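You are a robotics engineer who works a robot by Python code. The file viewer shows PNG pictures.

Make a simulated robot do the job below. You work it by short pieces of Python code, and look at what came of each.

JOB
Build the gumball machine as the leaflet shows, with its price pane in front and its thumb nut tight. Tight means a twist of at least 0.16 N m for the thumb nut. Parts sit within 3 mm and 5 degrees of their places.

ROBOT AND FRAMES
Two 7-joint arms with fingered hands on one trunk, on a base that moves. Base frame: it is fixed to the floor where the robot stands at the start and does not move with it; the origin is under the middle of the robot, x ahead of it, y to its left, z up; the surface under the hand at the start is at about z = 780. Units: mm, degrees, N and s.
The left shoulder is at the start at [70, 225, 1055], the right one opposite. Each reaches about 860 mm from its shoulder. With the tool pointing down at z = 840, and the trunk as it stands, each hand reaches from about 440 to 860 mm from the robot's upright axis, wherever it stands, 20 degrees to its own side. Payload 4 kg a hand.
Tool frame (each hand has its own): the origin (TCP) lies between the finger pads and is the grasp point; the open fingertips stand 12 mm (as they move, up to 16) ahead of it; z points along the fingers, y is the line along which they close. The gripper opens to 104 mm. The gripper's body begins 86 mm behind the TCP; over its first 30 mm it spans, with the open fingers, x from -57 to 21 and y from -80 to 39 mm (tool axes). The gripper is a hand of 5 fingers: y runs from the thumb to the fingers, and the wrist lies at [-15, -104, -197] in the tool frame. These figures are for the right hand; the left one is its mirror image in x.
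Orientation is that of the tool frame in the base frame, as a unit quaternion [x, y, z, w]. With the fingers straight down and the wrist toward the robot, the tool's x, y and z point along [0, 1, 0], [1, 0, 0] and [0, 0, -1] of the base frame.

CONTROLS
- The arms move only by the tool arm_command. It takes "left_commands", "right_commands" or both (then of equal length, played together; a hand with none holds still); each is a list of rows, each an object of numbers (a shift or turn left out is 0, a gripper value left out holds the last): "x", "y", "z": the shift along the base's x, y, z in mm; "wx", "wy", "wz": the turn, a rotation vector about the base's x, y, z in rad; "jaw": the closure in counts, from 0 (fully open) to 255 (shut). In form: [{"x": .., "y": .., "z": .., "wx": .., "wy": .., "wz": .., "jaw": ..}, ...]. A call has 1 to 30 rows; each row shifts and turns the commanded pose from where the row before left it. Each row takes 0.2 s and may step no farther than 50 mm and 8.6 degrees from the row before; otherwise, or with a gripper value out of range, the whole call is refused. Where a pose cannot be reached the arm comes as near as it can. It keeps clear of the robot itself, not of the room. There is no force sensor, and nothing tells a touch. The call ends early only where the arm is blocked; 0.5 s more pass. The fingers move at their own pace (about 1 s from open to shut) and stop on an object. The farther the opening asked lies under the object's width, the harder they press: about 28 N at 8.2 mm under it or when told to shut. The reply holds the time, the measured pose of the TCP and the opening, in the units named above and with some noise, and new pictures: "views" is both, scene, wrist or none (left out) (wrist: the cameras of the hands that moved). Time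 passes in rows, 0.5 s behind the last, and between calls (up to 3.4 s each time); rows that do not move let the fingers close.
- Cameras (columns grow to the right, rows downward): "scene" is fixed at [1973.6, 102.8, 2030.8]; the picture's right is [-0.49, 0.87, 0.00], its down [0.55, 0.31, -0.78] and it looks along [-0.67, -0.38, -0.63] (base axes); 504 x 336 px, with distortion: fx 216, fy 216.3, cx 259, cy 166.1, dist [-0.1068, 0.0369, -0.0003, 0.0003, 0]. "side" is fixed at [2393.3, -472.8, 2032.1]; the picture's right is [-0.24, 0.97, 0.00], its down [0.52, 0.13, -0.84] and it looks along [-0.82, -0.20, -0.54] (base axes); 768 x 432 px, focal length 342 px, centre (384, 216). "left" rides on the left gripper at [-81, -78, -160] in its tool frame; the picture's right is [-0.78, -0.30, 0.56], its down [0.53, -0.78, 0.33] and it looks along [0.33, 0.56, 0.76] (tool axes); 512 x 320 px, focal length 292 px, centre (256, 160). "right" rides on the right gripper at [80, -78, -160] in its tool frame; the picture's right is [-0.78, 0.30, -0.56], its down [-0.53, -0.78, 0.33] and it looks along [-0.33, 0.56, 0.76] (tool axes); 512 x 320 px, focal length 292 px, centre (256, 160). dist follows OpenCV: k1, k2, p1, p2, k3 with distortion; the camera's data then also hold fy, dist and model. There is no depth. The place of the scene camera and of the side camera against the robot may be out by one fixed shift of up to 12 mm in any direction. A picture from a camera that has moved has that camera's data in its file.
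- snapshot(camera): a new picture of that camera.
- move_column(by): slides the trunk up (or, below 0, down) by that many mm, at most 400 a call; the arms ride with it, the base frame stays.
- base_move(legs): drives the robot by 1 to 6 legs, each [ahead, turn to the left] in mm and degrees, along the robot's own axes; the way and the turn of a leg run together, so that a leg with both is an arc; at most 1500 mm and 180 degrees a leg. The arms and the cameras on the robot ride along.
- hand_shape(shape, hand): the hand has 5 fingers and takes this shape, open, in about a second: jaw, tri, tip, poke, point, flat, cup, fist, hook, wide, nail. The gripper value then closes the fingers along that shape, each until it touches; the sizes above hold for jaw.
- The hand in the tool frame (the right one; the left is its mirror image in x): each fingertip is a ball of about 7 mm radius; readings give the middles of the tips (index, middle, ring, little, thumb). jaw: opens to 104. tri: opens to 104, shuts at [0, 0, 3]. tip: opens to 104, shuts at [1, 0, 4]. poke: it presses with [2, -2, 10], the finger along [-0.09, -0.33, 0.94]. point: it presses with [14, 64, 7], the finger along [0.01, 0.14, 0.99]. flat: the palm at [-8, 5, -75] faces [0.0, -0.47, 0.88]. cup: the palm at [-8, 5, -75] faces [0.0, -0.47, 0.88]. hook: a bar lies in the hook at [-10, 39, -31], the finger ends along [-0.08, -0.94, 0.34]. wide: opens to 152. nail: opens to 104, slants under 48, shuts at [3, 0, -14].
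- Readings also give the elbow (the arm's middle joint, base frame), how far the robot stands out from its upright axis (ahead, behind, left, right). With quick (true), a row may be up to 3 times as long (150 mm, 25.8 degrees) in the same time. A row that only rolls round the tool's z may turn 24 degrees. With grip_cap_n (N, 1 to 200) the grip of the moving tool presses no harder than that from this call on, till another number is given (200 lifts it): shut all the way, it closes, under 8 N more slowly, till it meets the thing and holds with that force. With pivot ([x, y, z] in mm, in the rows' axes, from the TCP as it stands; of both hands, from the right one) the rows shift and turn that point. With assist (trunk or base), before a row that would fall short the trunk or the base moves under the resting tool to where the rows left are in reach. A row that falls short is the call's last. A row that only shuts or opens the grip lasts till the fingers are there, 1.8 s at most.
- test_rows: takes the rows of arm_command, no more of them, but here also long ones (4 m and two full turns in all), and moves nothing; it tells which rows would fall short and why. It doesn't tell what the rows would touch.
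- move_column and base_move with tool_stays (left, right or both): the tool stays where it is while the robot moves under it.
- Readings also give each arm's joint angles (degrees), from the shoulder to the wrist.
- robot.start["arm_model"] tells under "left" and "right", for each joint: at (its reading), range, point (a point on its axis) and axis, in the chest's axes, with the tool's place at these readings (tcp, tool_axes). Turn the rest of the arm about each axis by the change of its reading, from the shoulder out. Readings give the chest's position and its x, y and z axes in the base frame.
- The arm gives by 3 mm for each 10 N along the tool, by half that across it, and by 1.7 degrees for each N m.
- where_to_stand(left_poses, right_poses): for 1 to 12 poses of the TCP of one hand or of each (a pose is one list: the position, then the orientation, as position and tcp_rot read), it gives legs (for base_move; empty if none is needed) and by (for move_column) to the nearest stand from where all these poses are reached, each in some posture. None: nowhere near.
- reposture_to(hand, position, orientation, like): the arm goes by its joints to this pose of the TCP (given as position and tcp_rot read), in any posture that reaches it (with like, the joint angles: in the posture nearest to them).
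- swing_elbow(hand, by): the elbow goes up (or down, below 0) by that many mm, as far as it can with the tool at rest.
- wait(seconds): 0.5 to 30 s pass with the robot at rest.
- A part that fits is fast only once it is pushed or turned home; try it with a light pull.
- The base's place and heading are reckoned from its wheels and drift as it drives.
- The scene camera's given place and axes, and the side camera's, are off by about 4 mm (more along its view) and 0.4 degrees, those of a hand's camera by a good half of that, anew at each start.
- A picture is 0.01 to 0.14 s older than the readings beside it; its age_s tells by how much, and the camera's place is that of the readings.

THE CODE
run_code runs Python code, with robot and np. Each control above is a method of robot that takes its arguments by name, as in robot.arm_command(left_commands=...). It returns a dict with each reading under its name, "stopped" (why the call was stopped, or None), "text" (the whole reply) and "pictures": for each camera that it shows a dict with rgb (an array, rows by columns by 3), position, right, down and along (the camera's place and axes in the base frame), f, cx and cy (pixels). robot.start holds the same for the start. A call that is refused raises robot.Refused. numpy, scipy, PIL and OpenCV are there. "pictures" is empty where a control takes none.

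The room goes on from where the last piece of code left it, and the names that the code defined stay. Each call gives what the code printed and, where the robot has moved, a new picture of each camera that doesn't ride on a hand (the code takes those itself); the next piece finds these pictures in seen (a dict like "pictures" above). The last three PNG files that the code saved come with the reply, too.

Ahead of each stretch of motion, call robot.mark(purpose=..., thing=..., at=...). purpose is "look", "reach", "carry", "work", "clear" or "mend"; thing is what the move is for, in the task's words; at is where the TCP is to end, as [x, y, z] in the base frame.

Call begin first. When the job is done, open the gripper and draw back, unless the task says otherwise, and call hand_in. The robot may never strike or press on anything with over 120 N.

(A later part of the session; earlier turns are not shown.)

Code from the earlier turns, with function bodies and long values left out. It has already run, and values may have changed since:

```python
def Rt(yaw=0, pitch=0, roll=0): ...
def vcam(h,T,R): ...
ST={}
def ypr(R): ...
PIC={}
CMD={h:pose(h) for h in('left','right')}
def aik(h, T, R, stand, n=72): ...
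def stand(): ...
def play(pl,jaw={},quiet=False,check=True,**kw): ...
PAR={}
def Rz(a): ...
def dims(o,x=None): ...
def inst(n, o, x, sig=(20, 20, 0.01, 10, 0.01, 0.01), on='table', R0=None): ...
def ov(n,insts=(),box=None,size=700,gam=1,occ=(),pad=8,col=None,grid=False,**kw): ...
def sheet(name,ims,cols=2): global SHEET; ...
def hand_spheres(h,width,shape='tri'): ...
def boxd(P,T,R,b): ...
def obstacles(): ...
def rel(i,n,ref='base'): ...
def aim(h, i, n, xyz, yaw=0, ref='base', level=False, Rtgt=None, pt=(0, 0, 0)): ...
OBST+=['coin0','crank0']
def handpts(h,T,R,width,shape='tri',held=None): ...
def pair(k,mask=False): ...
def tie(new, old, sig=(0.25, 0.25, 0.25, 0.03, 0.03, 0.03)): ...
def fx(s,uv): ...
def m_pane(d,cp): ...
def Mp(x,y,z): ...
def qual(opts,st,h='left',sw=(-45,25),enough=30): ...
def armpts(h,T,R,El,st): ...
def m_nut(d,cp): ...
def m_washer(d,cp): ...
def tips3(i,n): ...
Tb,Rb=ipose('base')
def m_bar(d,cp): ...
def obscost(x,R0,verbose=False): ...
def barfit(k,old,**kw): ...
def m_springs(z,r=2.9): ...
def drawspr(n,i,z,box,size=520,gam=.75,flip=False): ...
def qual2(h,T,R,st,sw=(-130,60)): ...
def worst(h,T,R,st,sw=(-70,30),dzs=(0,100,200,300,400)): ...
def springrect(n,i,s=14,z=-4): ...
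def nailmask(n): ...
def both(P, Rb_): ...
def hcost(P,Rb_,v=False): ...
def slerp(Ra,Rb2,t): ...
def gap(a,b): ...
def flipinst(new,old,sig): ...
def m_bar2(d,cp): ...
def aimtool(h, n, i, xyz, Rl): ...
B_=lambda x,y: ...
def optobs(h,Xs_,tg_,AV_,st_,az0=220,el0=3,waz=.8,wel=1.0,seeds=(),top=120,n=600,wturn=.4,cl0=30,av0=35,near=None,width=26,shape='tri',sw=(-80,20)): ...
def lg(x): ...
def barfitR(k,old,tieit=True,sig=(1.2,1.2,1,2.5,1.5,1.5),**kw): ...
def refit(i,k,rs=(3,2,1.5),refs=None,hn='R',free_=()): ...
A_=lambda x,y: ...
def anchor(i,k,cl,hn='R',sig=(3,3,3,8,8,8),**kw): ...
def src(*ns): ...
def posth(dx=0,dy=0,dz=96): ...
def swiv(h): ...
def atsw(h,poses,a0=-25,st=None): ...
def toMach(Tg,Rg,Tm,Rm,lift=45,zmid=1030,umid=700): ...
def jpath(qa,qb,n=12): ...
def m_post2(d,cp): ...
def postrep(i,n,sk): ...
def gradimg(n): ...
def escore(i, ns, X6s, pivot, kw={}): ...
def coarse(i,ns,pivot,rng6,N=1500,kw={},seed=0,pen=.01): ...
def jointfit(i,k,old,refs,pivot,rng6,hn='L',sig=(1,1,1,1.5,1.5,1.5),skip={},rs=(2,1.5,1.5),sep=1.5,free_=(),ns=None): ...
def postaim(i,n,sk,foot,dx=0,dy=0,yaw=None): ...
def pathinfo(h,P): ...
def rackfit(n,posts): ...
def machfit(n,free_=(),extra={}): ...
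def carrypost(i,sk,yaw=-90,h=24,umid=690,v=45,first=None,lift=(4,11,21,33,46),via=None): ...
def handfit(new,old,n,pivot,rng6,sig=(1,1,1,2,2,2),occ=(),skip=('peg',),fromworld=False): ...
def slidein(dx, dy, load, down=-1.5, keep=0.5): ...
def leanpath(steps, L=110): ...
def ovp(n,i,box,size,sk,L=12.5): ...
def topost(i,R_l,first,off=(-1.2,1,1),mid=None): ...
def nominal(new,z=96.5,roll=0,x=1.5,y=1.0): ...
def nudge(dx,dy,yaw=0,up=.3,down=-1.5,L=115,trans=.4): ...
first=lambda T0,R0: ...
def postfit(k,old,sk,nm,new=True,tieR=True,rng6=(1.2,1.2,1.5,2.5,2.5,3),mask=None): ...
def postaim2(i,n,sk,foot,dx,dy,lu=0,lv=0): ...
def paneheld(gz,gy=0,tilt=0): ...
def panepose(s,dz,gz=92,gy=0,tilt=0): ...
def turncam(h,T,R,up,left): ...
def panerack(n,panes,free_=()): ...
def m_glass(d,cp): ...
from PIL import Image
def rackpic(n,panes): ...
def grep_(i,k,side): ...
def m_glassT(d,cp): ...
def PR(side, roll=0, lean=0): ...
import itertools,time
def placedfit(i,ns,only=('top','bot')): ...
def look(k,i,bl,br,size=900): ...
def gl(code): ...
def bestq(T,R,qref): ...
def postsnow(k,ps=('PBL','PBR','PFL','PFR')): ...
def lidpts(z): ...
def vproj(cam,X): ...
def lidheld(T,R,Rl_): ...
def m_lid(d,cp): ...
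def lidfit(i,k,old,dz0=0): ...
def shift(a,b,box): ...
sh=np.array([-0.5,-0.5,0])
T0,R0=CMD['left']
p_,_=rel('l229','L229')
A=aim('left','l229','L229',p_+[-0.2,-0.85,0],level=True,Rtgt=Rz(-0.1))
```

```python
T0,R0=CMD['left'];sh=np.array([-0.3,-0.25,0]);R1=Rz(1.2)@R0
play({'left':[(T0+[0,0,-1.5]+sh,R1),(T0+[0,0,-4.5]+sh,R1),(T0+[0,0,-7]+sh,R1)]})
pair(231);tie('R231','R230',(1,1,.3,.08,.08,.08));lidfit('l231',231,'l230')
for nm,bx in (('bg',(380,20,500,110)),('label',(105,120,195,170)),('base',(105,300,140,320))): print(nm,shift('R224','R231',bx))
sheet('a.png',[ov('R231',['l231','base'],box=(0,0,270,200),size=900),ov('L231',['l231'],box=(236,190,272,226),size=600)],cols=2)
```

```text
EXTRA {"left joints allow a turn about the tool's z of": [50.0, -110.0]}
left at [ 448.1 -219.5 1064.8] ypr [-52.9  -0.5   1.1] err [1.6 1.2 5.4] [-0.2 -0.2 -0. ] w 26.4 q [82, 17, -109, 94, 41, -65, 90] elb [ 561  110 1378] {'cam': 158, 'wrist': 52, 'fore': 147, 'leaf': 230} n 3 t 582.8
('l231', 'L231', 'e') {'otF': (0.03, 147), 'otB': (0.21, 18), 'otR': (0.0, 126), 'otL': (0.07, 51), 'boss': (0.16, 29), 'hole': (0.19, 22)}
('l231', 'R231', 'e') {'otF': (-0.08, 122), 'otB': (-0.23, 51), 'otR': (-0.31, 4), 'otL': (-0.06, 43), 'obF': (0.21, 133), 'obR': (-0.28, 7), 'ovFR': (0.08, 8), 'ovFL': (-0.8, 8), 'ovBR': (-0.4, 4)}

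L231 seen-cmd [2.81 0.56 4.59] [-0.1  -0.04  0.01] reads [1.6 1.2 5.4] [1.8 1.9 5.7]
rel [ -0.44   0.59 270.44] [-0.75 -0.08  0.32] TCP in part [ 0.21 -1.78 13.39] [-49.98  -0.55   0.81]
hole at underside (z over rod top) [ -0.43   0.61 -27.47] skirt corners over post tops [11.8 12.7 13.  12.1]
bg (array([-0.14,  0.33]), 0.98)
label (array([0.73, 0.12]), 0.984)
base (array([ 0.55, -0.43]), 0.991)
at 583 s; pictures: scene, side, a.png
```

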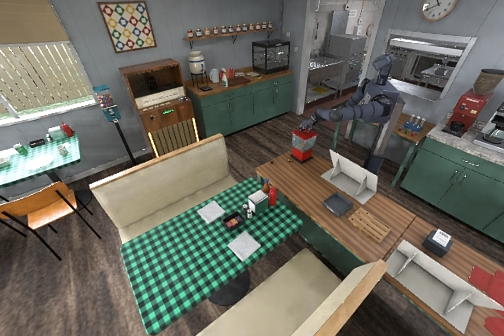

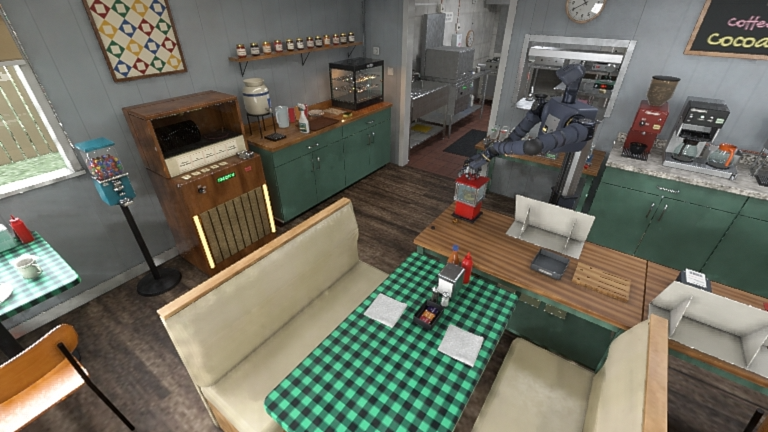

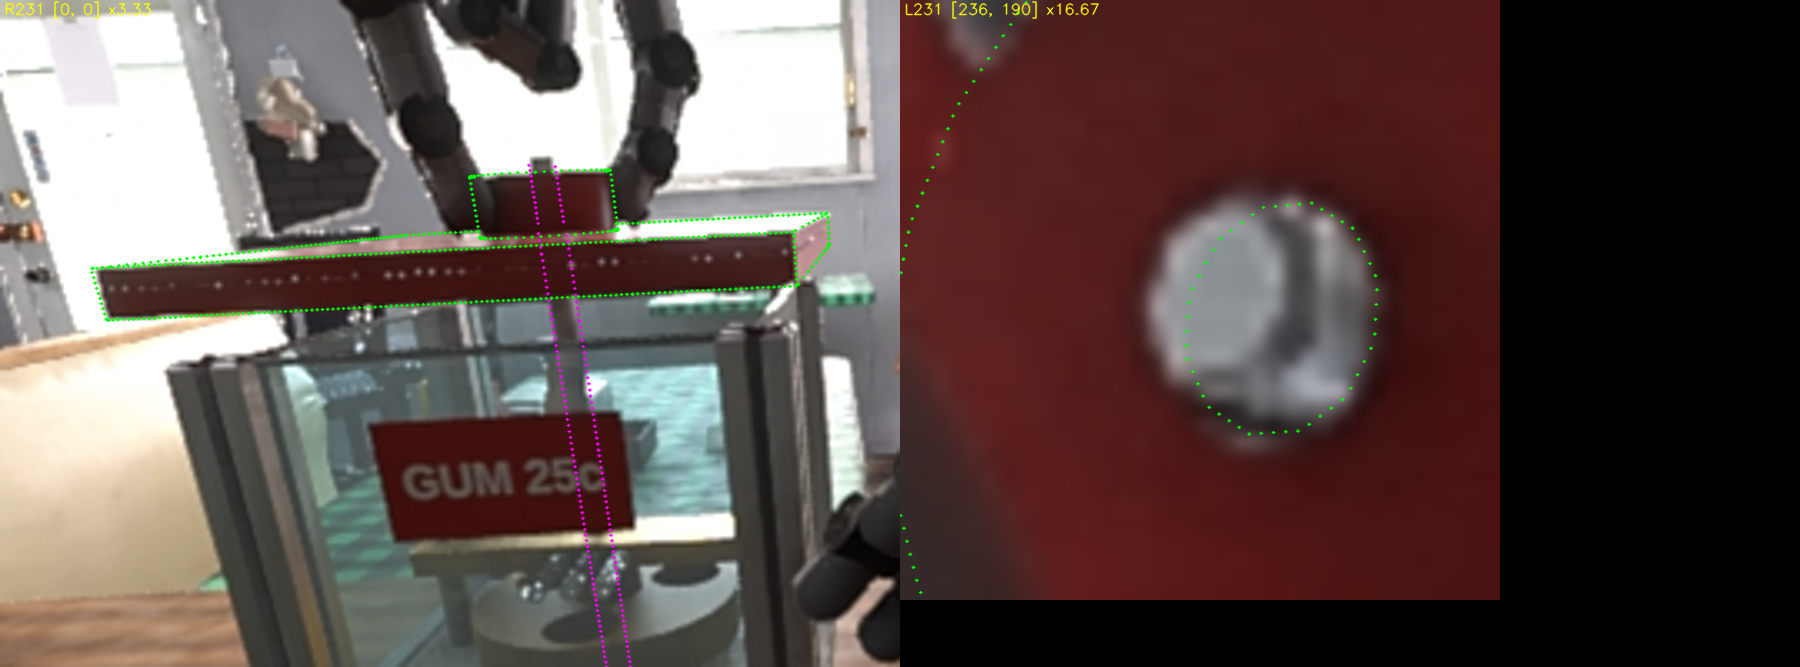

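```python
T0,R0=CMD['left']
play({'left':[(T0+np.array(d_),R0) for d_ in ((-0.5,0,4),(-1.2,-.1,6),(-1.3,-.1,5.5),(-1.3,-.1,3.5),(-1.3,-.1,1.5))]})
pair(232);tie('R232','R231',(1,1,.3,.08,.08,.08));lidfit('l232',232,'l231')
for nm,bx in (('bg',(380,20,500,110)),('label',(105,120,195,170)),('base',(105,300,140,320))): print(nm,shift('R224','R232',bx))
sheet('a.png',[ov('R232',['l232','base'],box=(0,0,270,200),size=900),ov('L232',['l232'],box=(236,190,272,226),size=600)],cols=2)
```

```text
EXTRA {"left joints allow a turn about the tool's z of": [50.0, -110.0]}
left at [ 447.8 -220.  1061.8] ypr [-52.9  -0.9   1.2] err [2.7 0.9 0.9] [ 0.1 -0.  -0. ] w 26.8 q [81, 17, -109, 94, 41, -65, 90] elb [ 556  107 1371] {'cam': 156, 'wrist': 50, 'fore': 144, 'leaf': 227} n 5 t 584.3
('l232', 'L232', 'e') {'otF': (0.02, 147), 'otB': (0.16, 17), 'otR': (-0.0, 125), 'otL': (0.1, 49), 'boss': (0.09, 33), 'hole': (0.16, 26)}
('l232', 'R232', 'e') {'otF': (0.06, 130), 'otB': (-0.1, 53), 'otR': (-0.53, 6), 'otL': (0.02, 42), 'obF': (-0.09, 133), 'obR': (-0.19, 7), 'ovFR': (0.13, 7), 'ovFL': (-0.44, 8), 'ovBR': (-0.14, 4)}

L232 seen-cmd [3.61 0.49 0.18] [ 0.13  0.08 -0.01] reads [2.7 0.9 0.9] [3.1 2.3 0.8]
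rel [ -0.93   0.46 267.09] [-0.08 -0.51  0.82] TCP in part [ 0.3  -1.71 13.85] [-50.68  -0.69   0.21]
hole at underside (z over rod top) [ -0.89   0.53 -30.82] skirt corners over post tops [ 7.2  9.5 10.9  8.6]
bg (array([-0.05, -0.07]), 0.995)
label (array([-0.13, -0.11]), 0.991)
base (array([ 0.06, -0.34]), 0.991)
at 584 s; pictures: scene, side, a.png
```

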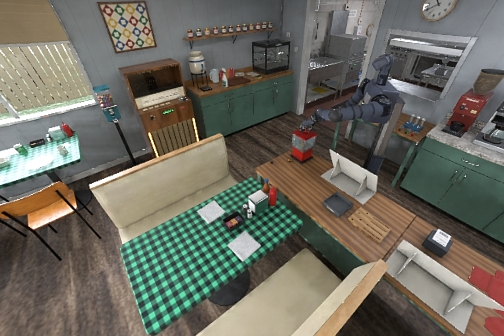

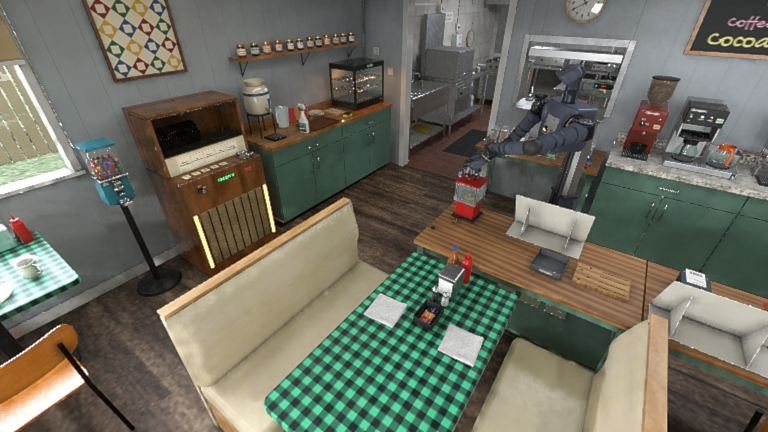

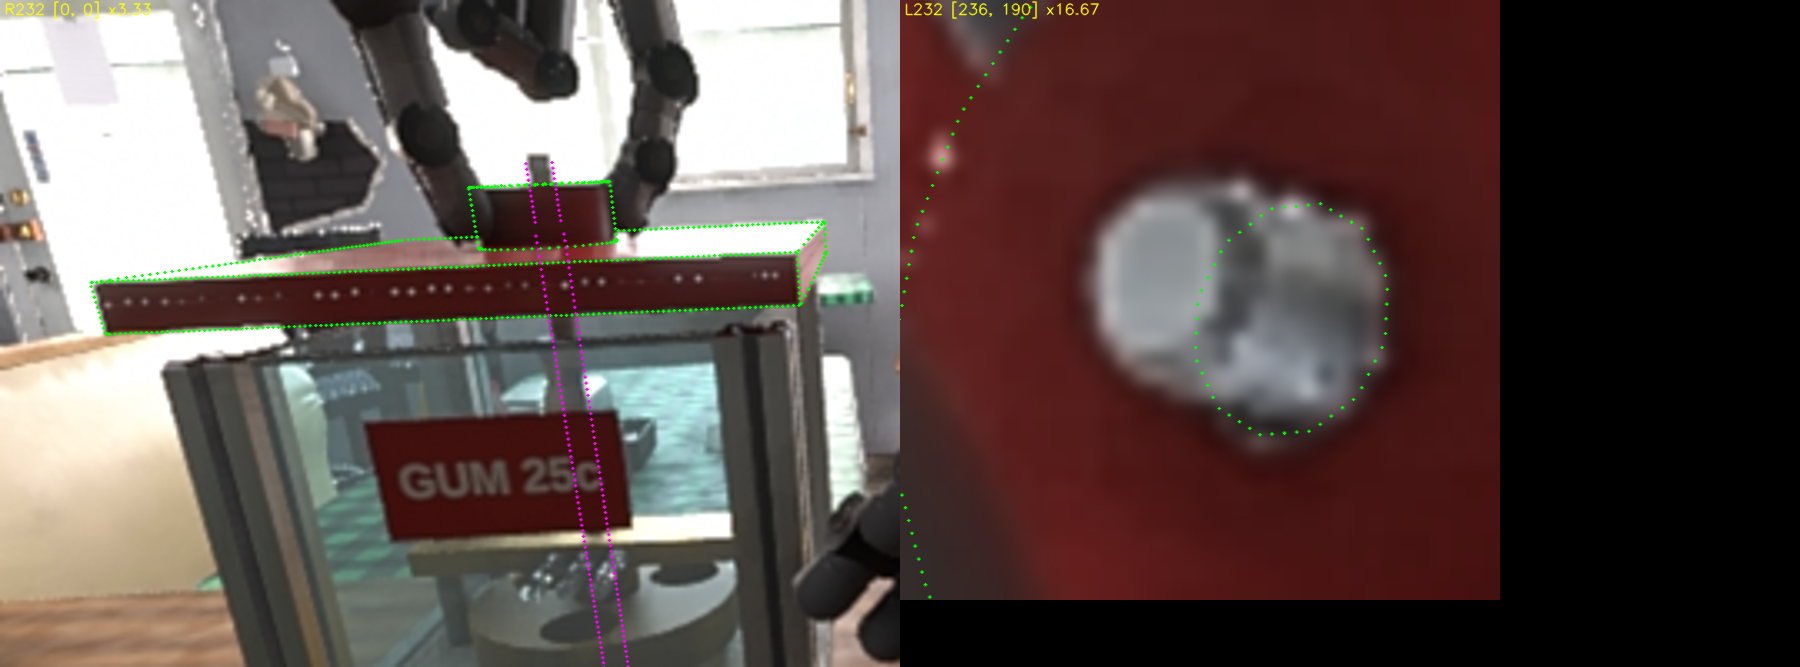

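```python
p_,_=rel('l232','L232')
A=aim('left','l232','L232',p_+[0,-0.1,-5],level=True,Rtgt=Rz(0.0));print(A[0]-CMD['left'][0],ypr(A[1]))
play({'left':[A]+[(A[0]+[0,0,-z],A[1]) for z in (4,8,11)]})
pair(233);tie('R233','R232',(1,1,.3,.08,.08,.08));lidfit('l233',233,'l232')
for nm,bx in (('bg',(380,20,500,110)),('label',(105,120,195,170)),('base',(105,300,140,320))): print(nm,shift('R224','R233',bx))
sheet('a.png',[ov('R233',['l233','base'],box=(0,0,270,200),size=900),ov('R233',[],box=(0,0,270,200),size=900)],cols=2)
```

```text
[ 0.13  0.09 -4.94] [-52.84  -0.53   0.2 ]
EXTRA {"left joints allow a turn about the tool's z of": [50.0, -110.0]}
left at [ 447.  -219.9 1047.5] ypr [-52.8  -0.6   0.2] err [1.8 0.8 2.6] [0. 0. 0.] w 26.8 q [80, 17, -109, 93, 38, -64, 91] elb [ 556  108 1361] {'cam': 144, 'wrist': 37, 'fore': 132, 'leaf': 214} n 4 t 585.5
('l233', 'L233', 'e') {'otF': (0.01, 147), 'otB': (0.06, 17), 'otR': (0.01, 126), 'otL': (0.02, 49), 'boss': (0.04, 30), 'hole': (0.71, 22)}
('l233', 'R233', 'e') {'otF': (0.05, 131), 'otB': (-0.05, 44), 'otR': (-0.39, 8), 'otL': (0.19, 56), 'obF': (-0.02, 132), 'obR': (-0.31, 11), 'ovFR': (0.15, 6), 'ovFL': (-0.16, 8), 'ovBR': (0.07, 2)}

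L233 seen-cmd [3.61 0.08 1.94] [ 0.1   0.08 -0.08] reads [1.8 0.8 2.6] [3.7 0.9 2.2]
rel [ -0.92   0.02 253.33] [-0.09 -0.1   0.17] TCP in part [ 0.32 -1.75 13.42] [-50.67  -0.59   0.01]
hole at underside (z over rod top) [ -0.91   0.03 -44.58] skirt corners over post tops [-5.1 -4.6 -4.3 -4.8]
bg (array([-0.09,  0.11]), 0.991)
label (array([0.24, 0.01]), 0.983)
base (array([ 0.15, -0.31]), 0.99)
at 585 s; pictures: scene, side, a.png
```

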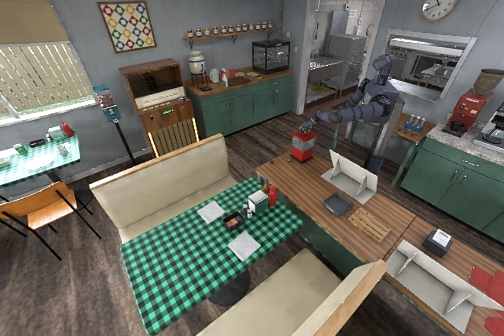

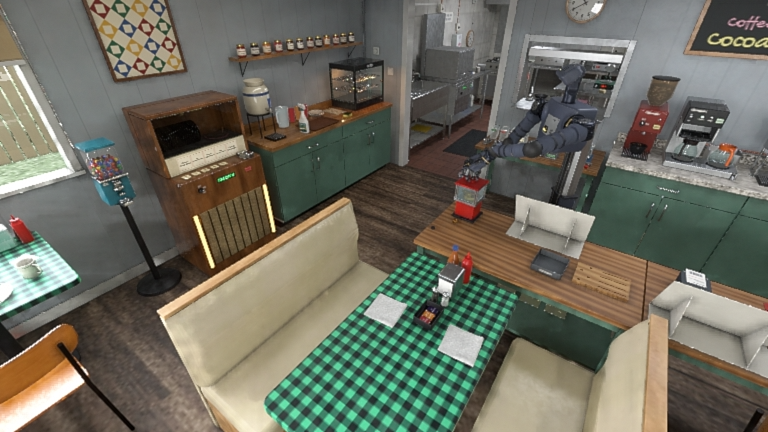

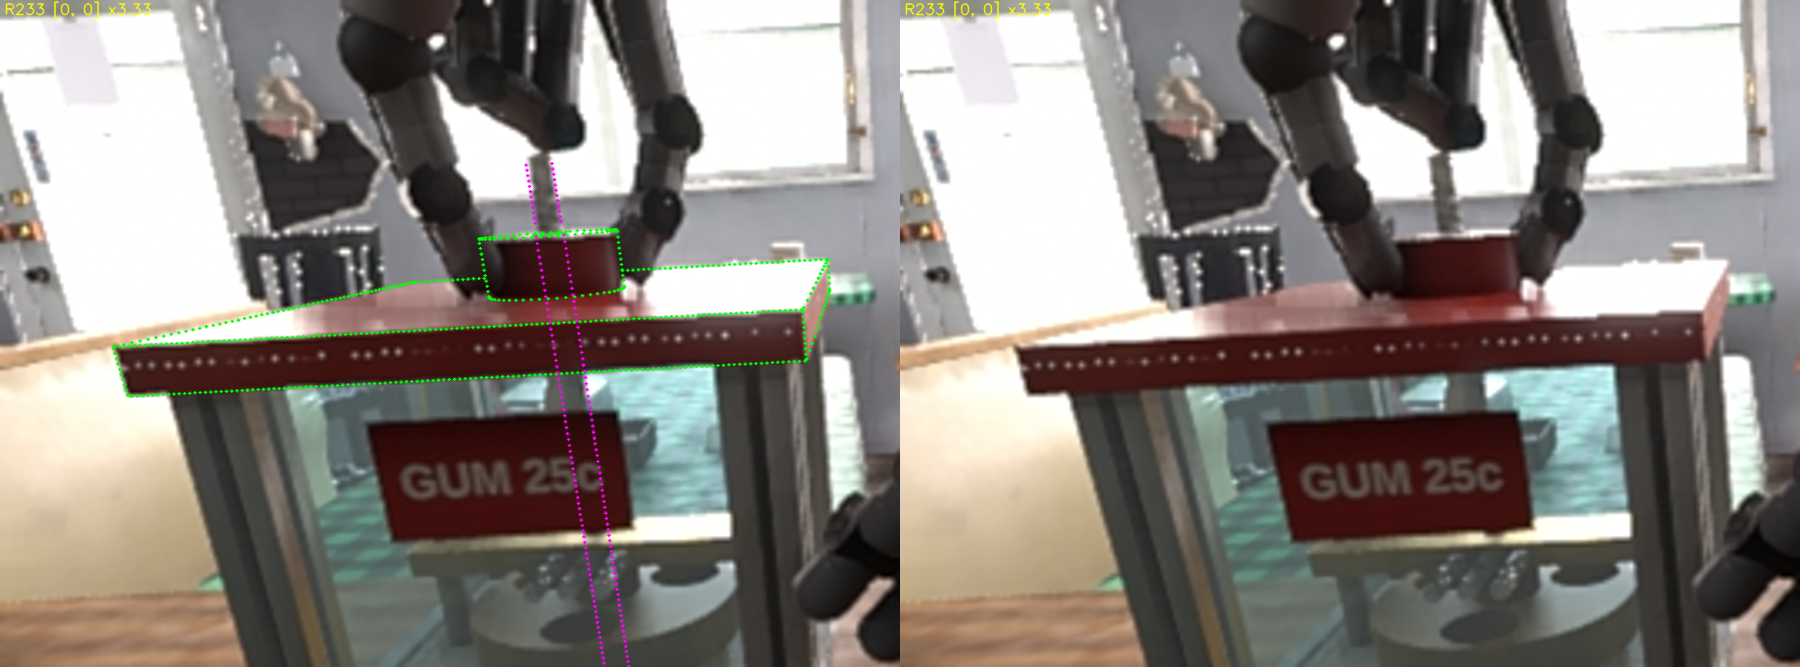

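```python
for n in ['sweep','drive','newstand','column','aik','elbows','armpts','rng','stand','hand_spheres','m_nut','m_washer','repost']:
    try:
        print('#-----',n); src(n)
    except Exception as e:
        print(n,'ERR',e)
O_=obstacles()
for k_ in O_:
    if k_ in('table','apron','leg','leaf','tray') or k_ not in OBST: print(k_,[(np.round(b_[0]).tolist(),np.round(b_[2]).tolist()) for b_ in O_[k_]])
print({k:v for k,v in ST.items() if 'stands' in k or 'heading' in k});print(dims('nut'),dims('washer'),PAR['p_nut0']['x'],PAR['p_washer0']['x'])
```

```text
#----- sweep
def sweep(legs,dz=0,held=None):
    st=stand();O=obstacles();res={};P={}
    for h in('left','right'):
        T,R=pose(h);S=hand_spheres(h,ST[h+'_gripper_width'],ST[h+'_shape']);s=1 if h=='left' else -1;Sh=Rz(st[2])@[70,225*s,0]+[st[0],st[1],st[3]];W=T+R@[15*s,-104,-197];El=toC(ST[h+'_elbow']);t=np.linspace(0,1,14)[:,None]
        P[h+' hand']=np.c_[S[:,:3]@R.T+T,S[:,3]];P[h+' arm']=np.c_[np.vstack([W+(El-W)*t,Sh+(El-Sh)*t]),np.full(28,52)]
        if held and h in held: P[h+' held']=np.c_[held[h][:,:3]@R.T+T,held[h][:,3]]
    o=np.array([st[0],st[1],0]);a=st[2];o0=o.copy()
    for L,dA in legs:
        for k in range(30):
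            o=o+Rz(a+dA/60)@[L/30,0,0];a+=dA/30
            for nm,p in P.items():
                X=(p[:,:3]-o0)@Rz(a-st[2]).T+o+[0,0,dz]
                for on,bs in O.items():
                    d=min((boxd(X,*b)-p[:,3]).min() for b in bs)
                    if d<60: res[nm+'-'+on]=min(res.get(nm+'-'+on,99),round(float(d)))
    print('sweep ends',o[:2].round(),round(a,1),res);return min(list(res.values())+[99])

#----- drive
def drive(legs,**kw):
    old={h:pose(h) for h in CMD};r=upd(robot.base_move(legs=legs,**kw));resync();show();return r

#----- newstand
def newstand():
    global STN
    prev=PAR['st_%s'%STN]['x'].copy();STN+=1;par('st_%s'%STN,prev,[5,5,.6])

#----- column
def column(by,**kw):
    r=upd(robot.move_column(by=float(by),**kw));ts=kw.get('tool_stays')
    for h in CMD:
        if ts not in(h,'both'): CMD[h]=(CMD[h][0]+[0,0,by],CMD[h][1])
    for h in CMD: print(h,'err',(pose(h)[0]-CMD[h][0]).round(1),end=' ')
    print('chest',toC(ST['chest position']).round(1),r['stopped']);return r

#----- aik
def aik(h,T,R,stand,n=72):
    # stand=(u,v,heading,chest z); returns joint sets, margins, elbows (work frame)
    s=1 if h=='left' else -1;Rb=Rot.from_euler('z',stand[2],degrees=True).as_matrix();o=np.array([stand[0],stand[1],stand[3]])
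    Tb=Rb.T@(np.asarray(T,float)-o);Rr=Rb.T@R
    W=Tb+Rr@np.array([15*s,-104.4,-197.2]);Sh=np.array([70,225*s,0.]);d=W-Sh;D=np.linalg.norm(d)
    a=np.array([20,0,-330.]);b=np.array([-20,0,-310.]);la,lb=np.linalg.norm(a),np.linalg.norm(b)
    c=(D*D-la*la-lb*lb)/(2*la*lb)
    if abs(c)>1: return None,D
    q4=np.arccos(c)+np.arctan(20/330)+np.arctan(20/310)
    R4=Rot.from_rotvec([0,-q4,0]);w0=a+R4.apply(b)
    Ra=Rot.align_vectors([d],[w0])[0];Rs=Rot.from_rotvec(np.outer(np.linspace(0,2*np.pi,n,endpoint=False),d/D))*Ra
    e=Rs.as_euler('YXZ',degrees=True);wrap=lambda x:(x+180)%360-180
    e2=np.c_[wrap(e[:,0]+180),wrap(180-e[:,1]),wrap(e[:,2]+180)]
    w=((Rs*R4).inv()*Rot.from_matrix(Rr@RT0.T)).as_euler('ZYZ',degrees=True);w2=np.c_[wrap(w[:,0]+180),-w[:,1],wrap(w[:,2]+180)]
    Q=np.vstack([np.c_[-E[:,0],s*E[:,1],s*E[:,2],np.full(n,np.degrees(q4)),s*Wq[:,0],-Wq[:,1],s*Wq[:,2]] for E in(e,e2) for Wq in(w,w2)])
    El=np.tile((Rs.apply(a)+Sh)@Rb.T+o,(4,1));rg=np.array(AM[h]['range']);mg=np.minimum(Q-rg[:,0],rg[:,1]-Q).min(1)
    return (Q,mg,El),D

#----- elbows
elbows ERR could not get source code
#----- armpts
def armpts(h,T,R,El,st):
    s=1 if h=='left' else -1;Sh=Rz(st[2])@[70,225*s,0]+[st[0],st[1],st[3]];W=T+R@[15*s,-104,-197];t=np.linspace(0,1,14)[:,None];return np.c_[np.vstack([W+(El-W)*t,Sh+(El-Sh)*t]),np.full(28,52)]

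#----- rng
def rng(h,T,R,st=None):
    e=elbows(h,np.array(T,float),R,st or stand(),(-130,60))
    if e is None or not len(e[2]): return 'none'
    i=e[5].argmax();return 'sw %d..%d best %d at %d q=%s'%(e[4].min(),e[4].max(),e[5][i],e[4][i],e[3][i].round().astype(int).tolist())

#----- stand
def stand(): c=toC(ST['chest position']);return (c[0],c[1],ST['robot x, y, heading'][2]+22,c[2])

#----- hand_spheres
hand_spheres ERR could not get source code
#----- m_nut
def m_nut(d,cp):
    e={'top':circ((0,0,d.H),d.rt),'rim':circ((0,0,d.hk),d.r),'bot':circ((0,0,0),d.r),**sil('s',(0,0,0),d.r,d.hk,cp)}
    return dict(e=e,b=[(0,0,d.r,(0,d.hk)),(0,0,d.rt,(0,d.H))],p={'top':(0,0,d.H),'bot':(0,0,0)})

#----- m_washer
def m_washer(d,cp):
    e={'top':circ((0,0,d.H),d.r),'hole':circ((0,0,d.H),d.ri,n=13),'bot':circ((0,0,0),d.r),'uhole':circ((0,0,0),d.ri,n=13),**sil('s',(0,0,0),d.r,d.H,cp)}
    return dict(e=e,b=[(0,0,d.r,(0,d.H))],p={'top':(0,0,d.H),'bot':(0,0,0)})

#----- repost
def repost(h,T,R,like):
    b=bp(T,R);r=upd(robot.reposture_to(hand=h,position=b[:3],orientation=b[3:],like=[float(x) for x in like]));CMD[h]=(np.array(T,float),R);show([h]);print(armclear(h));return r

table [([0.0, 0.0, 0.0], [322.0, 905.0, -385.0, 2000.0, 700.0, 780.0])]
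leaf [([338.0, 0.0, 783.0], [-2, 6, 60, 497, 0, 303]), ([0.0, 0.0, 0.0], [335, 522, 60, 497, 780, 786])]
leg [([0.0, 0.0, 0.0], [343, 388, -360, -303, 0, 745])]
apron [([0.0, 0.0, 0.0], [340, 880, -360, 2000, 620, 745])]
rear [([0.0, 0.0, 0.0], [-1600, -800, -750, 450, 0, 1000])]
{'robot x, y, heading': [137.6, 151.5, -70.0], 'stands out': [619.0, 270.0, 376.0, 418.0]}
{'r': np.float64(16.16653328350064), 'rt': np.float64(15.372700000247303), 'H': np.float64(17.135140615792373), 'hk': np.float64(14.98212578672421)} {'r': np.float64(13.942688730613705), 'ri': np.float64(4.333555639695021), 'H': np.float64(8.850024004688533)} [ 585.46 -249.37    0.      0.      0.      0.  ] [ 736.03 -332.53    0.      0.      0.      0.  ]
at 585 s; pictures: none, as the robot has not moved
```

```python
sd=robot.snapshot(camera='side')['pictures']['side'];sc=robot.snapshot(camera='scene')['pictures']['scene']
a_=Image.fromarray(sd['rgb']).crop((400,50,680,300)).resize((1008,900),Image.LANCZOS);b_=Image.fromarray(sc['rgb']).crop((270,40,440,234)).resize((788,900),Image.LANCZOS)
im=Image.new('RGB',(1796,900));im.paste(a_,(0,0));im.paste(b_,(1008,0));im.save('a.png')
print(robot.start['stands out'],robot.start['chest position'],robot.start['left_position'],robot.start['left_elbow'])
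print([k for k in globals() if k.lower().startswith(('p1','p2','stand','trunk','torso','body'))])
```

```text
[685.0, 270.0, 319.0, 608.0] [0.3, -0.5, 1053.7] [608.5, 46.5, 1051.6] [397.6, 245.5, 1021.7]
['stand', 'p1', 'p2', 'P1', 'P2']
at 585 s; pictures: a.png
```

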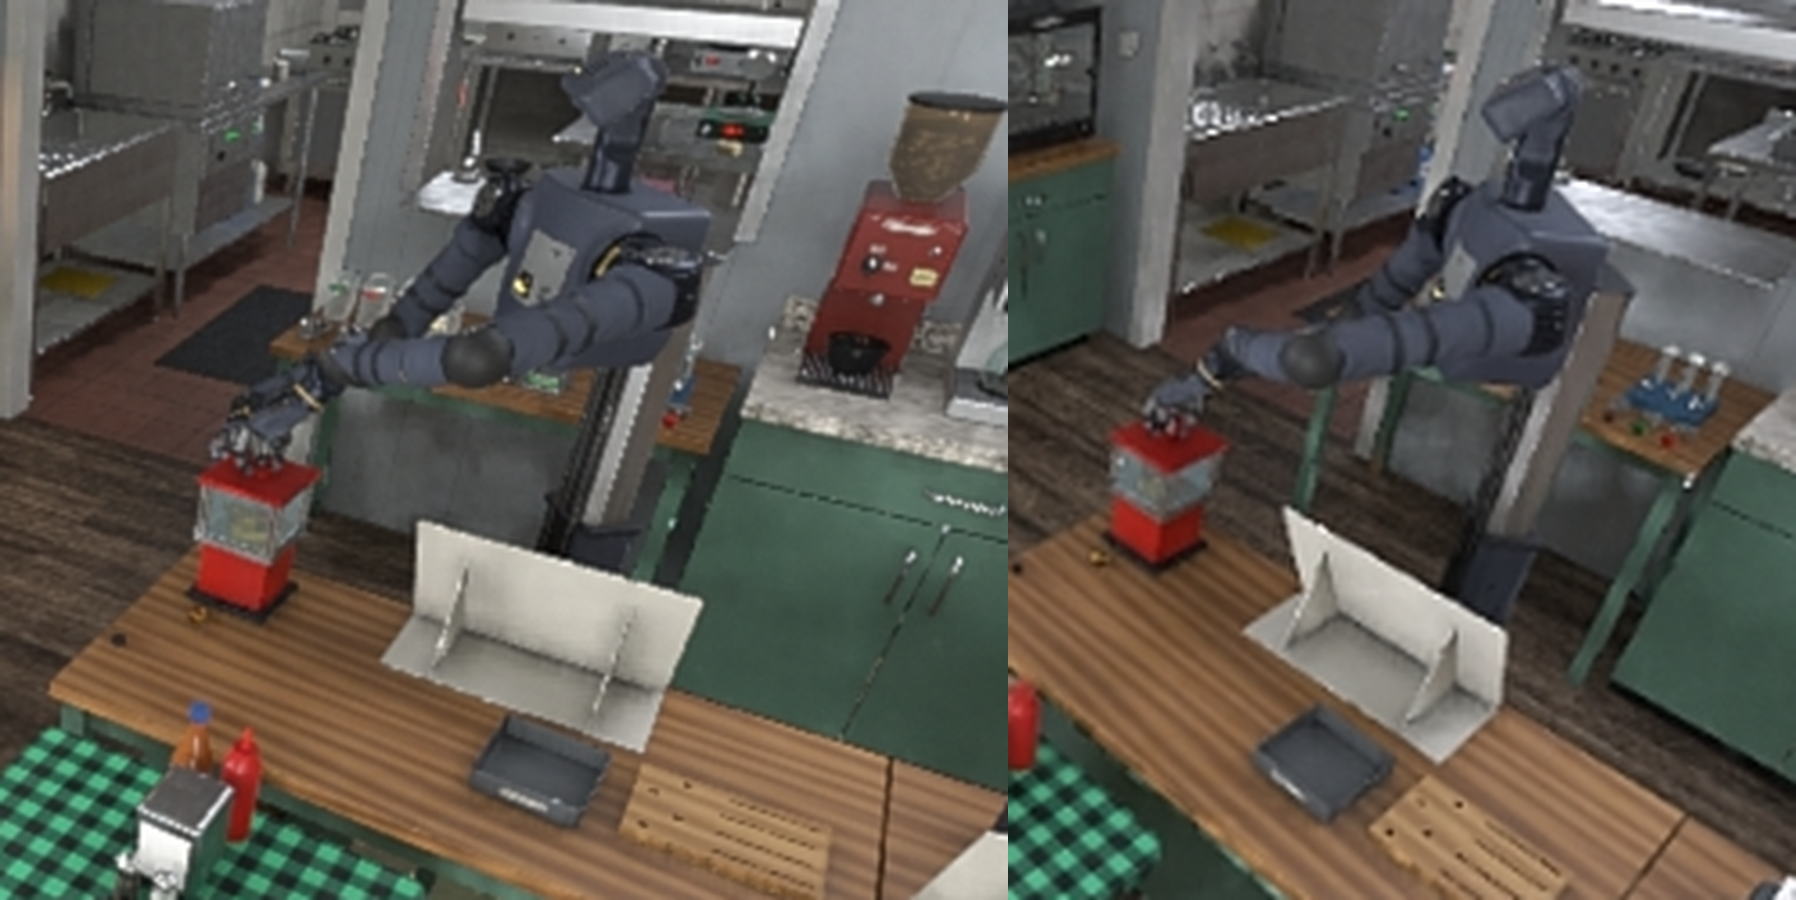

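```python
inst('lidM','lid',[-0.3,0,253.3,-0.1,0,0],(.5,.5,.5,.5,.3,.3),on='base')
if 'lidM' not in OBST: OBST.append('lidM')
MB=[(Mp(0,0,780),Rb,(-81,81,-81,81,136,254)),(Mp(0,0,780),Rb,(-21,21,-21,21,254,295)),(Mp(0,0,780),Rb,(-100,70,-72,72,0,136))]
Lf=obstacles()['leaf'][0]
def clr(S,bs): return min((boxd(S[:,:3],*b_)-S[:,3]).min() for b_ in bs)
def pickok(h,T,R,st,width,shape):
    hp=handpts(h,T,R,width,shape);c1=clr(hp,MB)
    if c1<12: return None
    r,D=aik(h,T,R,st,24)
    if r is None: return None
    Q_,mg,El=r;best=None
    for i in np.where((mg>10)&(Q_[:,1]<85))[0]:
        ap=armpts(h,T,R,El[i],st);c2=min(clr(ap,MB),clr(ap,[Lf]));sc_=min(mg[i],c2,c1+10)
        if best is None or sc_>best[0]: best=(round(sc_),round(c1),round(c2),Q_[i].round().astype(int).tolist(),int(El[i][2]))
    return best
def rollrange(h,T,st):
    yaws=np.arange(-330,200,15) ;best=(0,)
    sols=[]
    for yw in yaws:
        r,D=aik(h,T,Rt(yw),st,24)
        if r is None: sols.append(None);continue
        Q_,mg,El=r;ok=(mg>10)&(Q_[:,1]<90)&(El[:,2]>1150);sols.append(Q_[ok] if ok.any() else None)
    ln=[None]*len(yaws)
    for j,Q_ in enumerate(sols):
        if Q_ is None: continue
        ln[j]=np.zeros(len(Q_))
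        if j and sols[j-1] is not None:
            dd=np.abs(Q_[:,None]-sols[j-1][None]).max(2);ln[j]=np.where(dd<26,ln[j-1][None]+15,0).max(1)
        if ln[j].max()>best[0]: best=(int(ln[j].max()),int(yaws[j]))
    return best
Wp=np.array([736,-332.5,775.]);Np=np.array([585.5,-249.4,793.]);Rp=Mp(0,0,1072)
t0=time.time()
print('now',rollrange('left',Rp,stand()),time.time()-t0)
for st_c in ((165,-84,-38,1428),(165,-84,-38,1330),(205,44,-48,1428),(205,44,-48,1300),(172,81,-48,1250),(225,22,-48,1330),(150,-20,-30,1330),(100,-100,-30,1330)):
    out=[]
    for h in('left','right'):
        for nm,T,wd,shp in(('W',Wp,38,'nail'),('N',Np,46,'tri')):
            c=[(pickok(h,T,Rt(yw),st_c,wd,shp),yw) for yw in range(-180,181,20)];c=[x for x in c if x[0]]
            out.append((h[0],nm,[(x[1],x[0][0]) for x in c]))
        out.append((h[0],'roll',rollrange(h,Rp,st_c)))
    print(st_c,out)
print(time.time()-t0)
```

```text
now (240, 45) 0.025412797927856445
(165, -84, -38, 1428) [('l', 'W', [(-60, 21), (-40, 28), (-20, 25)]), ('l', 'N', [(-140, 25)]), ('l', 'roll', (210, -120)), ('r', 'W', []), ('r', 'N', []), ('r', 'roll', (195, 180))]
(165, -84, -38, 1330) [('l', 'W', [(-100, 39), (-80, 51), (-60, 51), (-40, 49), (-20, 43), (0, 37), (20, 29), (40, 17)]), ('l', 'N', [(-140, 25)]), ('l', 'roll', (180, -150)), ('r', 'W', []), ('r', 'N', []), ('r', 'roll', (165, -165))]
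(205, 44, -48, 1428) [('l', 'W', []), ('l', 'N', [(-140, 25)]), ('l', 'roll', (255, 195)), ('r', 'W', []), ('r', 'N', []), ('r', 'roll', (285, -30))]
(205, 44, -48, 1300) [('l', 'W', [(-120, 16), (-100, 42), (-80, 48), (-60, 48), (-40, 44), (-20, 39), (0, 31), (20, 19)]), ('l', 'N', [(-140, 25)]), ('l', 'roll', (225, 195)), ('r', 'W', []), ('r', 'N', []), ('r', 'roll', (255, -60))]
(172, 81, -48, 1250) [('l', 'W', [(-100, 29), (-80, 45), (-60, 45), (-40, 42), (-20, 36), (0, 22)]), ('l', 'N', [(-140, 25)]), ('l', 'roll', (300, 195)), ('r', 'W', []), ('r', 'N', []), ('r', 'roll', (330, 15))]
(225, 22, -48, 1330) [('l', 'W', [(-120, 27), (-100, 46), (-80, 50), (-60, 49), (-40, 45), (-20, 40), (0, 32), (20, 23)]), ('l', 'N', [(-140, 25)]), ('l', 'roll', (225, 195)), ('r', 'W', []), ('r', 'N', []), ('r', 'roll', (240, -60))]
(150, -20, -30, 1330) [('l', 'W', [(-60, 16), (-40, 19), (-20, -3)]), ('l', 'N', [(-140, 25)]), ('l', 'roll', (240, 195)), ('r', 'W', []), ('r', 'N', [(100, -2)]), ('r', 'roll', (240, -45))]
(100, -100, -30, 1330) [('l', 'W', [(-60, 29), (-40, 25), (-20, 14), (0, -5)]), ('l', 'N', [(-140, 25)]), ('l', 'roll', (210, -120)), ('r', 'W', []), ('r', 'N', []), ('r', 'roll', (255, 195))]
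0.798583984375
at 585 s; pictures: none, as the robot has not moved
```

```python
def arcend(L_,dA,st0=None):
    st0=st0 or stand();o=np.array(st0[:2]);a=st0[2]
    for k in range(30): o=o+Rz(a+dA/60)[:2,0]*L_/30;a+=dA/30
    return o,a
def torso(st_c):
    P_=np.array([(x,y,z) for x in (-100,20,150) for y in (-165,0,165) for z in (-290,-150,0)],float)@Rz(st_c[2]).T+[st_c[0],st_c[1],st_c[3]]
    return np.c_[P_,np.full(len(P_),5.)]
def rollspan(h,T,st,lo=-300,hi=120):
    yaws=np.arange(lo,hi+1,15);sols=[];best=(0,0)
    for yw in yaws:
        r,D=aik(h,T,Rt(yw),st,36)
        if r is None: sols.append(None);continue
        Q_,mg,El=r;ok=(mg>10)&(Q_[:,1]<90)&(El[:,2]>1130);sols.append(Q_[ok] if ok.any() else None)
    ln=[None]*len(yaws)
    for j,Q_ in enumerate(sols):
        if Q_ is None: continue
        ln[j]=np.zeros(len(Q_))
        if j and sols[j-1] is not None:
            dd=np.abs(Q_[:,None]-sols[j-1][None]).max(2);ln[j]=np.where(dd<22,ln[j-1][None]+15,0).max(1)
        if ln[j].max()>best[0]: best=(int(ln[j].max()),int(yaws[j]))
    return best[1],best[1]-best[0]
print('now',rollspan('left',Rp,stand()))
for L_,dA in ((100,-15),(130,-15),(130,-25),(160,-10),(160,-20),(200,-10),(200,-20)):
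    o_,a_=arcend(L_,dA)
    for z in (1400,1340,1280):
        st_c=(o_[0],o_[1],a_,z)
        cw=[(yw,pickok('left',Wp,Rt(yw),st_c,38,'nail')) for yw in range(-120,1,20)];cn=[(yw,pickok('left',Np,Rt(yw),st_c,46,'tri')) for yw in (-130,-140,-150)]
        print(L_,dA,np.round(st_c).astype(int).tolist(),'W',[(y_,x[0]) for y_,x in cw if x],'N',[(y_,x[0],x[2]) for y_,x in cn if x],'roll',rollspan('left',Rp,st_c),'torso',round(clr(torso(st_c),[Lf]+MB)))
```

```text
now (45, -195)
100 -15 [128, 111, -63, 1400] W [] N [(-130, 25, 25), (-140, 25, 26)] roll (-45, -285) torso 144
100 -15 [128, 111, -63, 1340] W [(-60, 27), (-40, 30), (-20, 17)] N [(-130, 25, 46), (-140, 25, 51)] roll (-60, -285) torso 115
100 -15 [128, 111, -63, 1280] W [(-100, 15), (-80, 39), (-60, 48), (-40, 50), (-20, 38), (0, 18)] N [(-130, 25, 56), (-140, 25, 25)] roll (-90, -285) torso 87
130 -15 [145, 86, -63, 1400] W [(-40, 10)] N [(-130, 25, 40), (-140, 25, 26)] roll (-90, -300) torso 133
130 -15 [145, 86, -63, 1340] W [(-80, 34), (-60, 43), (-40, 45), (-20, 39), (0, 20)] N [(-130, 25, 53), (-140, 25, 57)] roll (-120, -300) torso 105
130 -15 [145, 86, -63, 1280] W [(-100, 39), (-80, 52), (-60, 59), (-40, 61), (-20, 51), (0, 38)] N [(-130, 25, 28), (-140, 25, 32)] roll (-120, -285) torso 78
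130 -25 [135, 81, -73, 1400] W [(-80, 15), (-60, 33), (-40, 37), (-20, 32), (0, 9)] N [(-130, 25, 51), (-140, 25, 29)] roll (-120, -300) torso 146
130 -25 [135, 81, -73, 1340] W [(-100, 31), (-80, 46), (-60, 54), (-40, 57), (-20, 50), (0, 35)] N [(-130, 25, 30), (-140, 25, 35)] roll (-135, -300) torso 126
130 -25 [135, 81, -73, 1280] W [(-120, 33), (-100, 50), (-80, 62), (-60, 68), (-40, 70), (-20, 55), (0, 47)] N [(-130, 25, 44), (-140, 25, 47)] roll (-135, -300) torso 117
160 -10 [168, 65, -58, 1400] W [(-60, 21), (-40, 25)] N [(-130, 25, 34), (-140, 25, 43)] roll (-105, -300) torso 110
160 -10 [168, 65, -58, 1340] W [(-100, 22), (-80, 41), (-60, 48), (-40, 50), (-20, 44), (0, 28)] N [(-130, 25, 50), (-140, 25, 55)] roll (-120, -300) torso 83
160 -10 [168, 65, -58, 1280] W [(-120, 25), (-100, 46), (-80, 57), (-60, 60), (-40, 57), (-20, 53), (0, 42)] N [(-130, 25, 27), (-140, 25, 31)] roll (-120, -300) torso 58
160 -20 [156, 58, -68, 1400] W [(-80, 30), (-60, 40), (-40, 43), (-20, 39), (0, 25)] N [(-130, 25, 50), (-140, 25, 56)] roll (-135, -300) torso 137
160 -20 [156, 58, -68, 1340] W [(-100, 40), (-80, 53), (-60, 59), (-40, 61), (-20, 55), (0, 43)] N [(-130, 25, 26), (-140, 25, 32)] roll (-135, -300) torso 116
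160 -20 [156, 58, -68, 1280] W [(-120, 42), (-100, 57), (-80, 67), (-60, 70), (-40, 66), (-20, 55), (0, 44)] N [(-130, 25, 42), (-140, 25, 45)] roll (-150, -300) torso 102
200 -10 [192, 34, -58, 1400] W [(-80, 35), (-60, 43), (-40, 45), (-20, 40), (0, 27)] N [(-130, 25, 36), (-140, 25, 43)] roll (-135, -300) torso 107
200 -10 [192, 34, -58, 1340] W [(-120, 26), (-100, 45), (-80, 56), (-60, 59), (-40, 57), (-20, 52), (0, 45)] N [(-130, 25, 60), (-140, 25, 64)] roll (-135, -300) torso 85
200 -10 [192, 34, -58, 1280] W [(-120, 47), (-100, 61), (-80, 66), (-60, 65), (-40, 61), (-20, 50), (0, 41)] N [(-130, 25, 37), (-140, 25, 41)] roll (-150, -300) torso 68
200 -20 [177, 24, -68, 1400] W [(-100, 34), (-80, 47), (-60, 54), (-40, 56), (-20, 53), (0, 43)] N [(-130, 25, 55), (-140, 25, 59)] roll (-150, -300) torso 110
200 -20 [177, 24, -68, 1340] W [(-120, 41), (-100, 55), (-80, 64), (-60, 70), (-40, 70), (-20, 56), (0, 47)] N [(-130, 25, 33), (-140, 25, 39)] roll (-165, -300) torso 82
200 -20 [177, 24, -68, 1280] W [(-120, 57), (-100, 68), (-80, 65), (-60, 60), (-40, 59), (-20, 51), (0, 40)] N [(-130, 25, 52), (-140, 25, 55)] roll (-165, -300) torso 81
at 585 s; pictures: none, as the robot has not moved
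```

```python
seen_=set()
for n,p in PIC.items():
    t=p.get('tips')
    if t is not None and p['hand']=='left' and t[4][2]<-5:
        key=round(t[0][1]-t[4][1])//4
        if key not in seen_: seen_.add(key);print(n,t)
o_,a_=arcend(100,-15);stN=(o_[0],o_[1],a_,1310.)
AVn=np.vstack([handpts('left',Rp+[0,0,z],Rt(yw),46,'tri') for yw in range(-290,-50,30) for z in (-5,20)]+[handpts('left',Rp+[0,0,z],Rt(-90),30,'nail') for z in (-25,5)])
Xn=np.array([Mp(0,0,1100),Mp(0,0,1048),Mp(0,30,1080),Mp(0,-30,1080),Mp(-80,-80,1033),Mp(80,-80,1033),Mp(-75,-75,960)])
TR_,RR_=CMD['right']
def orbit(T,R,da,dd,dz=0):
    c=Mp(0,0,T[2]);Q=Rz(da);T2=c+Q@(T-c);u=(c-vcam('right',T2,Q@R)['position']);u[2]=0;u/=np.linalg.norm(u);return T2+u*dd+[0,0,dz],Q@R
seeds=[orbit(*turncam('right',TR_,RR_,u_,l_),da,dd,dz) for u_,l_,da,dd,dz in ((0,0,0,0,0),(0,-12,15,40,20),(-5,-15,30,60,30),(0,-15,45,60,20),(-10,-10,25,80,50))]
outN=optobs('right',Xn,Mp(0,0,1068),AVn,stN,az0=215,el0=3,waz=.5,wel=2.0,seeds=seeds,top=117,n=500,wturn=.3,width=40,cl0=25,av0=30)
```

```text
L117 [[-1.6, 26.0, -14.1], [8.9, -4.1, -47.3], [24.9, -6.8, -55.0], [35.8, -8.6, -61.2], [-1.2, -26.2, -15.4]]
L119 [[-1.7, 18.3, -13.9], [8.9, -4.1, -47.3], [24.9, -6.8, -55.0], [35.8, -8.6, -61.2], [-2.0, -21.0, -15.7]]
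L120 [[-3.5, 15.9, -13.0], [9.5, -3.2, -59.0], [25.0, -4.4, -64.9], [35.8, -5.7, -70.1], [-2.8, -18.6, -14.6]]
L124 [[-1.2, 28.7, -13.7], [8.7, -3.4, -47.6], [24.5, -7.3, -57.8], [35.1, -8.8, -63.3], [-1.1, -28.8, -14.7]]
[ 318. -258.  975.] [-26.  24.  48.] cam [ 164. -255. 1094.] D,el,az 293 5 -173 free [ 6. 68. 34. 29. 13. 53.  9.] av 95 cl 25 arm 425 mg 39 turn 9 315
[ 439. -341.  983.] [-15.  32.  43.] cam [ 275. -349. 1087.] D,el,az 221 5 -145 free [  6.  73.  16.  47. 116.  42.   6.] av 86 cl 27 arm 428 mg 40 turn 9 228
[ 448. -338.  978.] [-9. 33. 45.] cam [ 285. -370. 1080.] D,el,az 225 3 -139 free [  6.  82.  32.  44. 112.  34.   7.] av 86 cl 25 arm 428 mg 35 turn 13 232
[ 426. -339.  988.] [-14.  21.  39.] cam [ 286. -343. 1123.] D,el,az 215 15 -144 free [ 7. 73.  6. 50. 84. 55. 15.] av 84 cl 25 arm 433 mg 47 turn 16 244
[ 445. -338.  977.] [-12.  31.  46.] cam [ 282. -364. 1080.] D,el,az 224 3 -141 free [  7.  76.  21.  44. 119.  40.   7.] av 88 cl 25 arm 427 mg 36 turn 10 230
at 585 s; pictures: none, as the robot has not moved
```

```python
names=[n for n in PIC if n[1:].isdigit() and 117<=int(n[1:])<=126];print(names)
sheet('a.png',[ov(n,[],box=(190,140,350,300),size=450) for n in ('L117','L118','L119','L120','L121','L122','L124','L125') if n in PIC],cols=4)
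OBS_T=(outN[1][1],outN[1][2])
print(hand_spheres('left',38,'nail').round().astype(int).tolist())
```

```text
['L117', 'L118', 'L119', 'L120', 'R121', 'L121', 'R122', 'L122', 'R123', 'R124', 'L124', 'R125', 'R126']
[[15, -104, -197, 42], [15, -72, -155, 40], [0, -35, -120, 22], [32, -35, -120, 25], [-5, 0, -92, 18], [36, 0, -92, 21], [-10, 25, -72, 13], [10, 27, -70, 13], [28, 24, -72, 13], [45, 15, -78, 13], [-3, -45, -85, 20], [0, -26, 3, 8], [-2, -34, -22, 10], [-3, -45, -55, 14], [-85, -85, -170, 25], [-50, -85, -170, 12], [-3, 26, 4, 8], [-3, 35, -11, 9], [-3, 39, -30, 11], [26, 25, -32, 10], [42, 15, -38, 10], [26, 3, -34, 9], [40, -3, -40, 9], [10, 25, -30, 10], [10, 3, -32, 9]]
at 585 s; pictures: a.png
```

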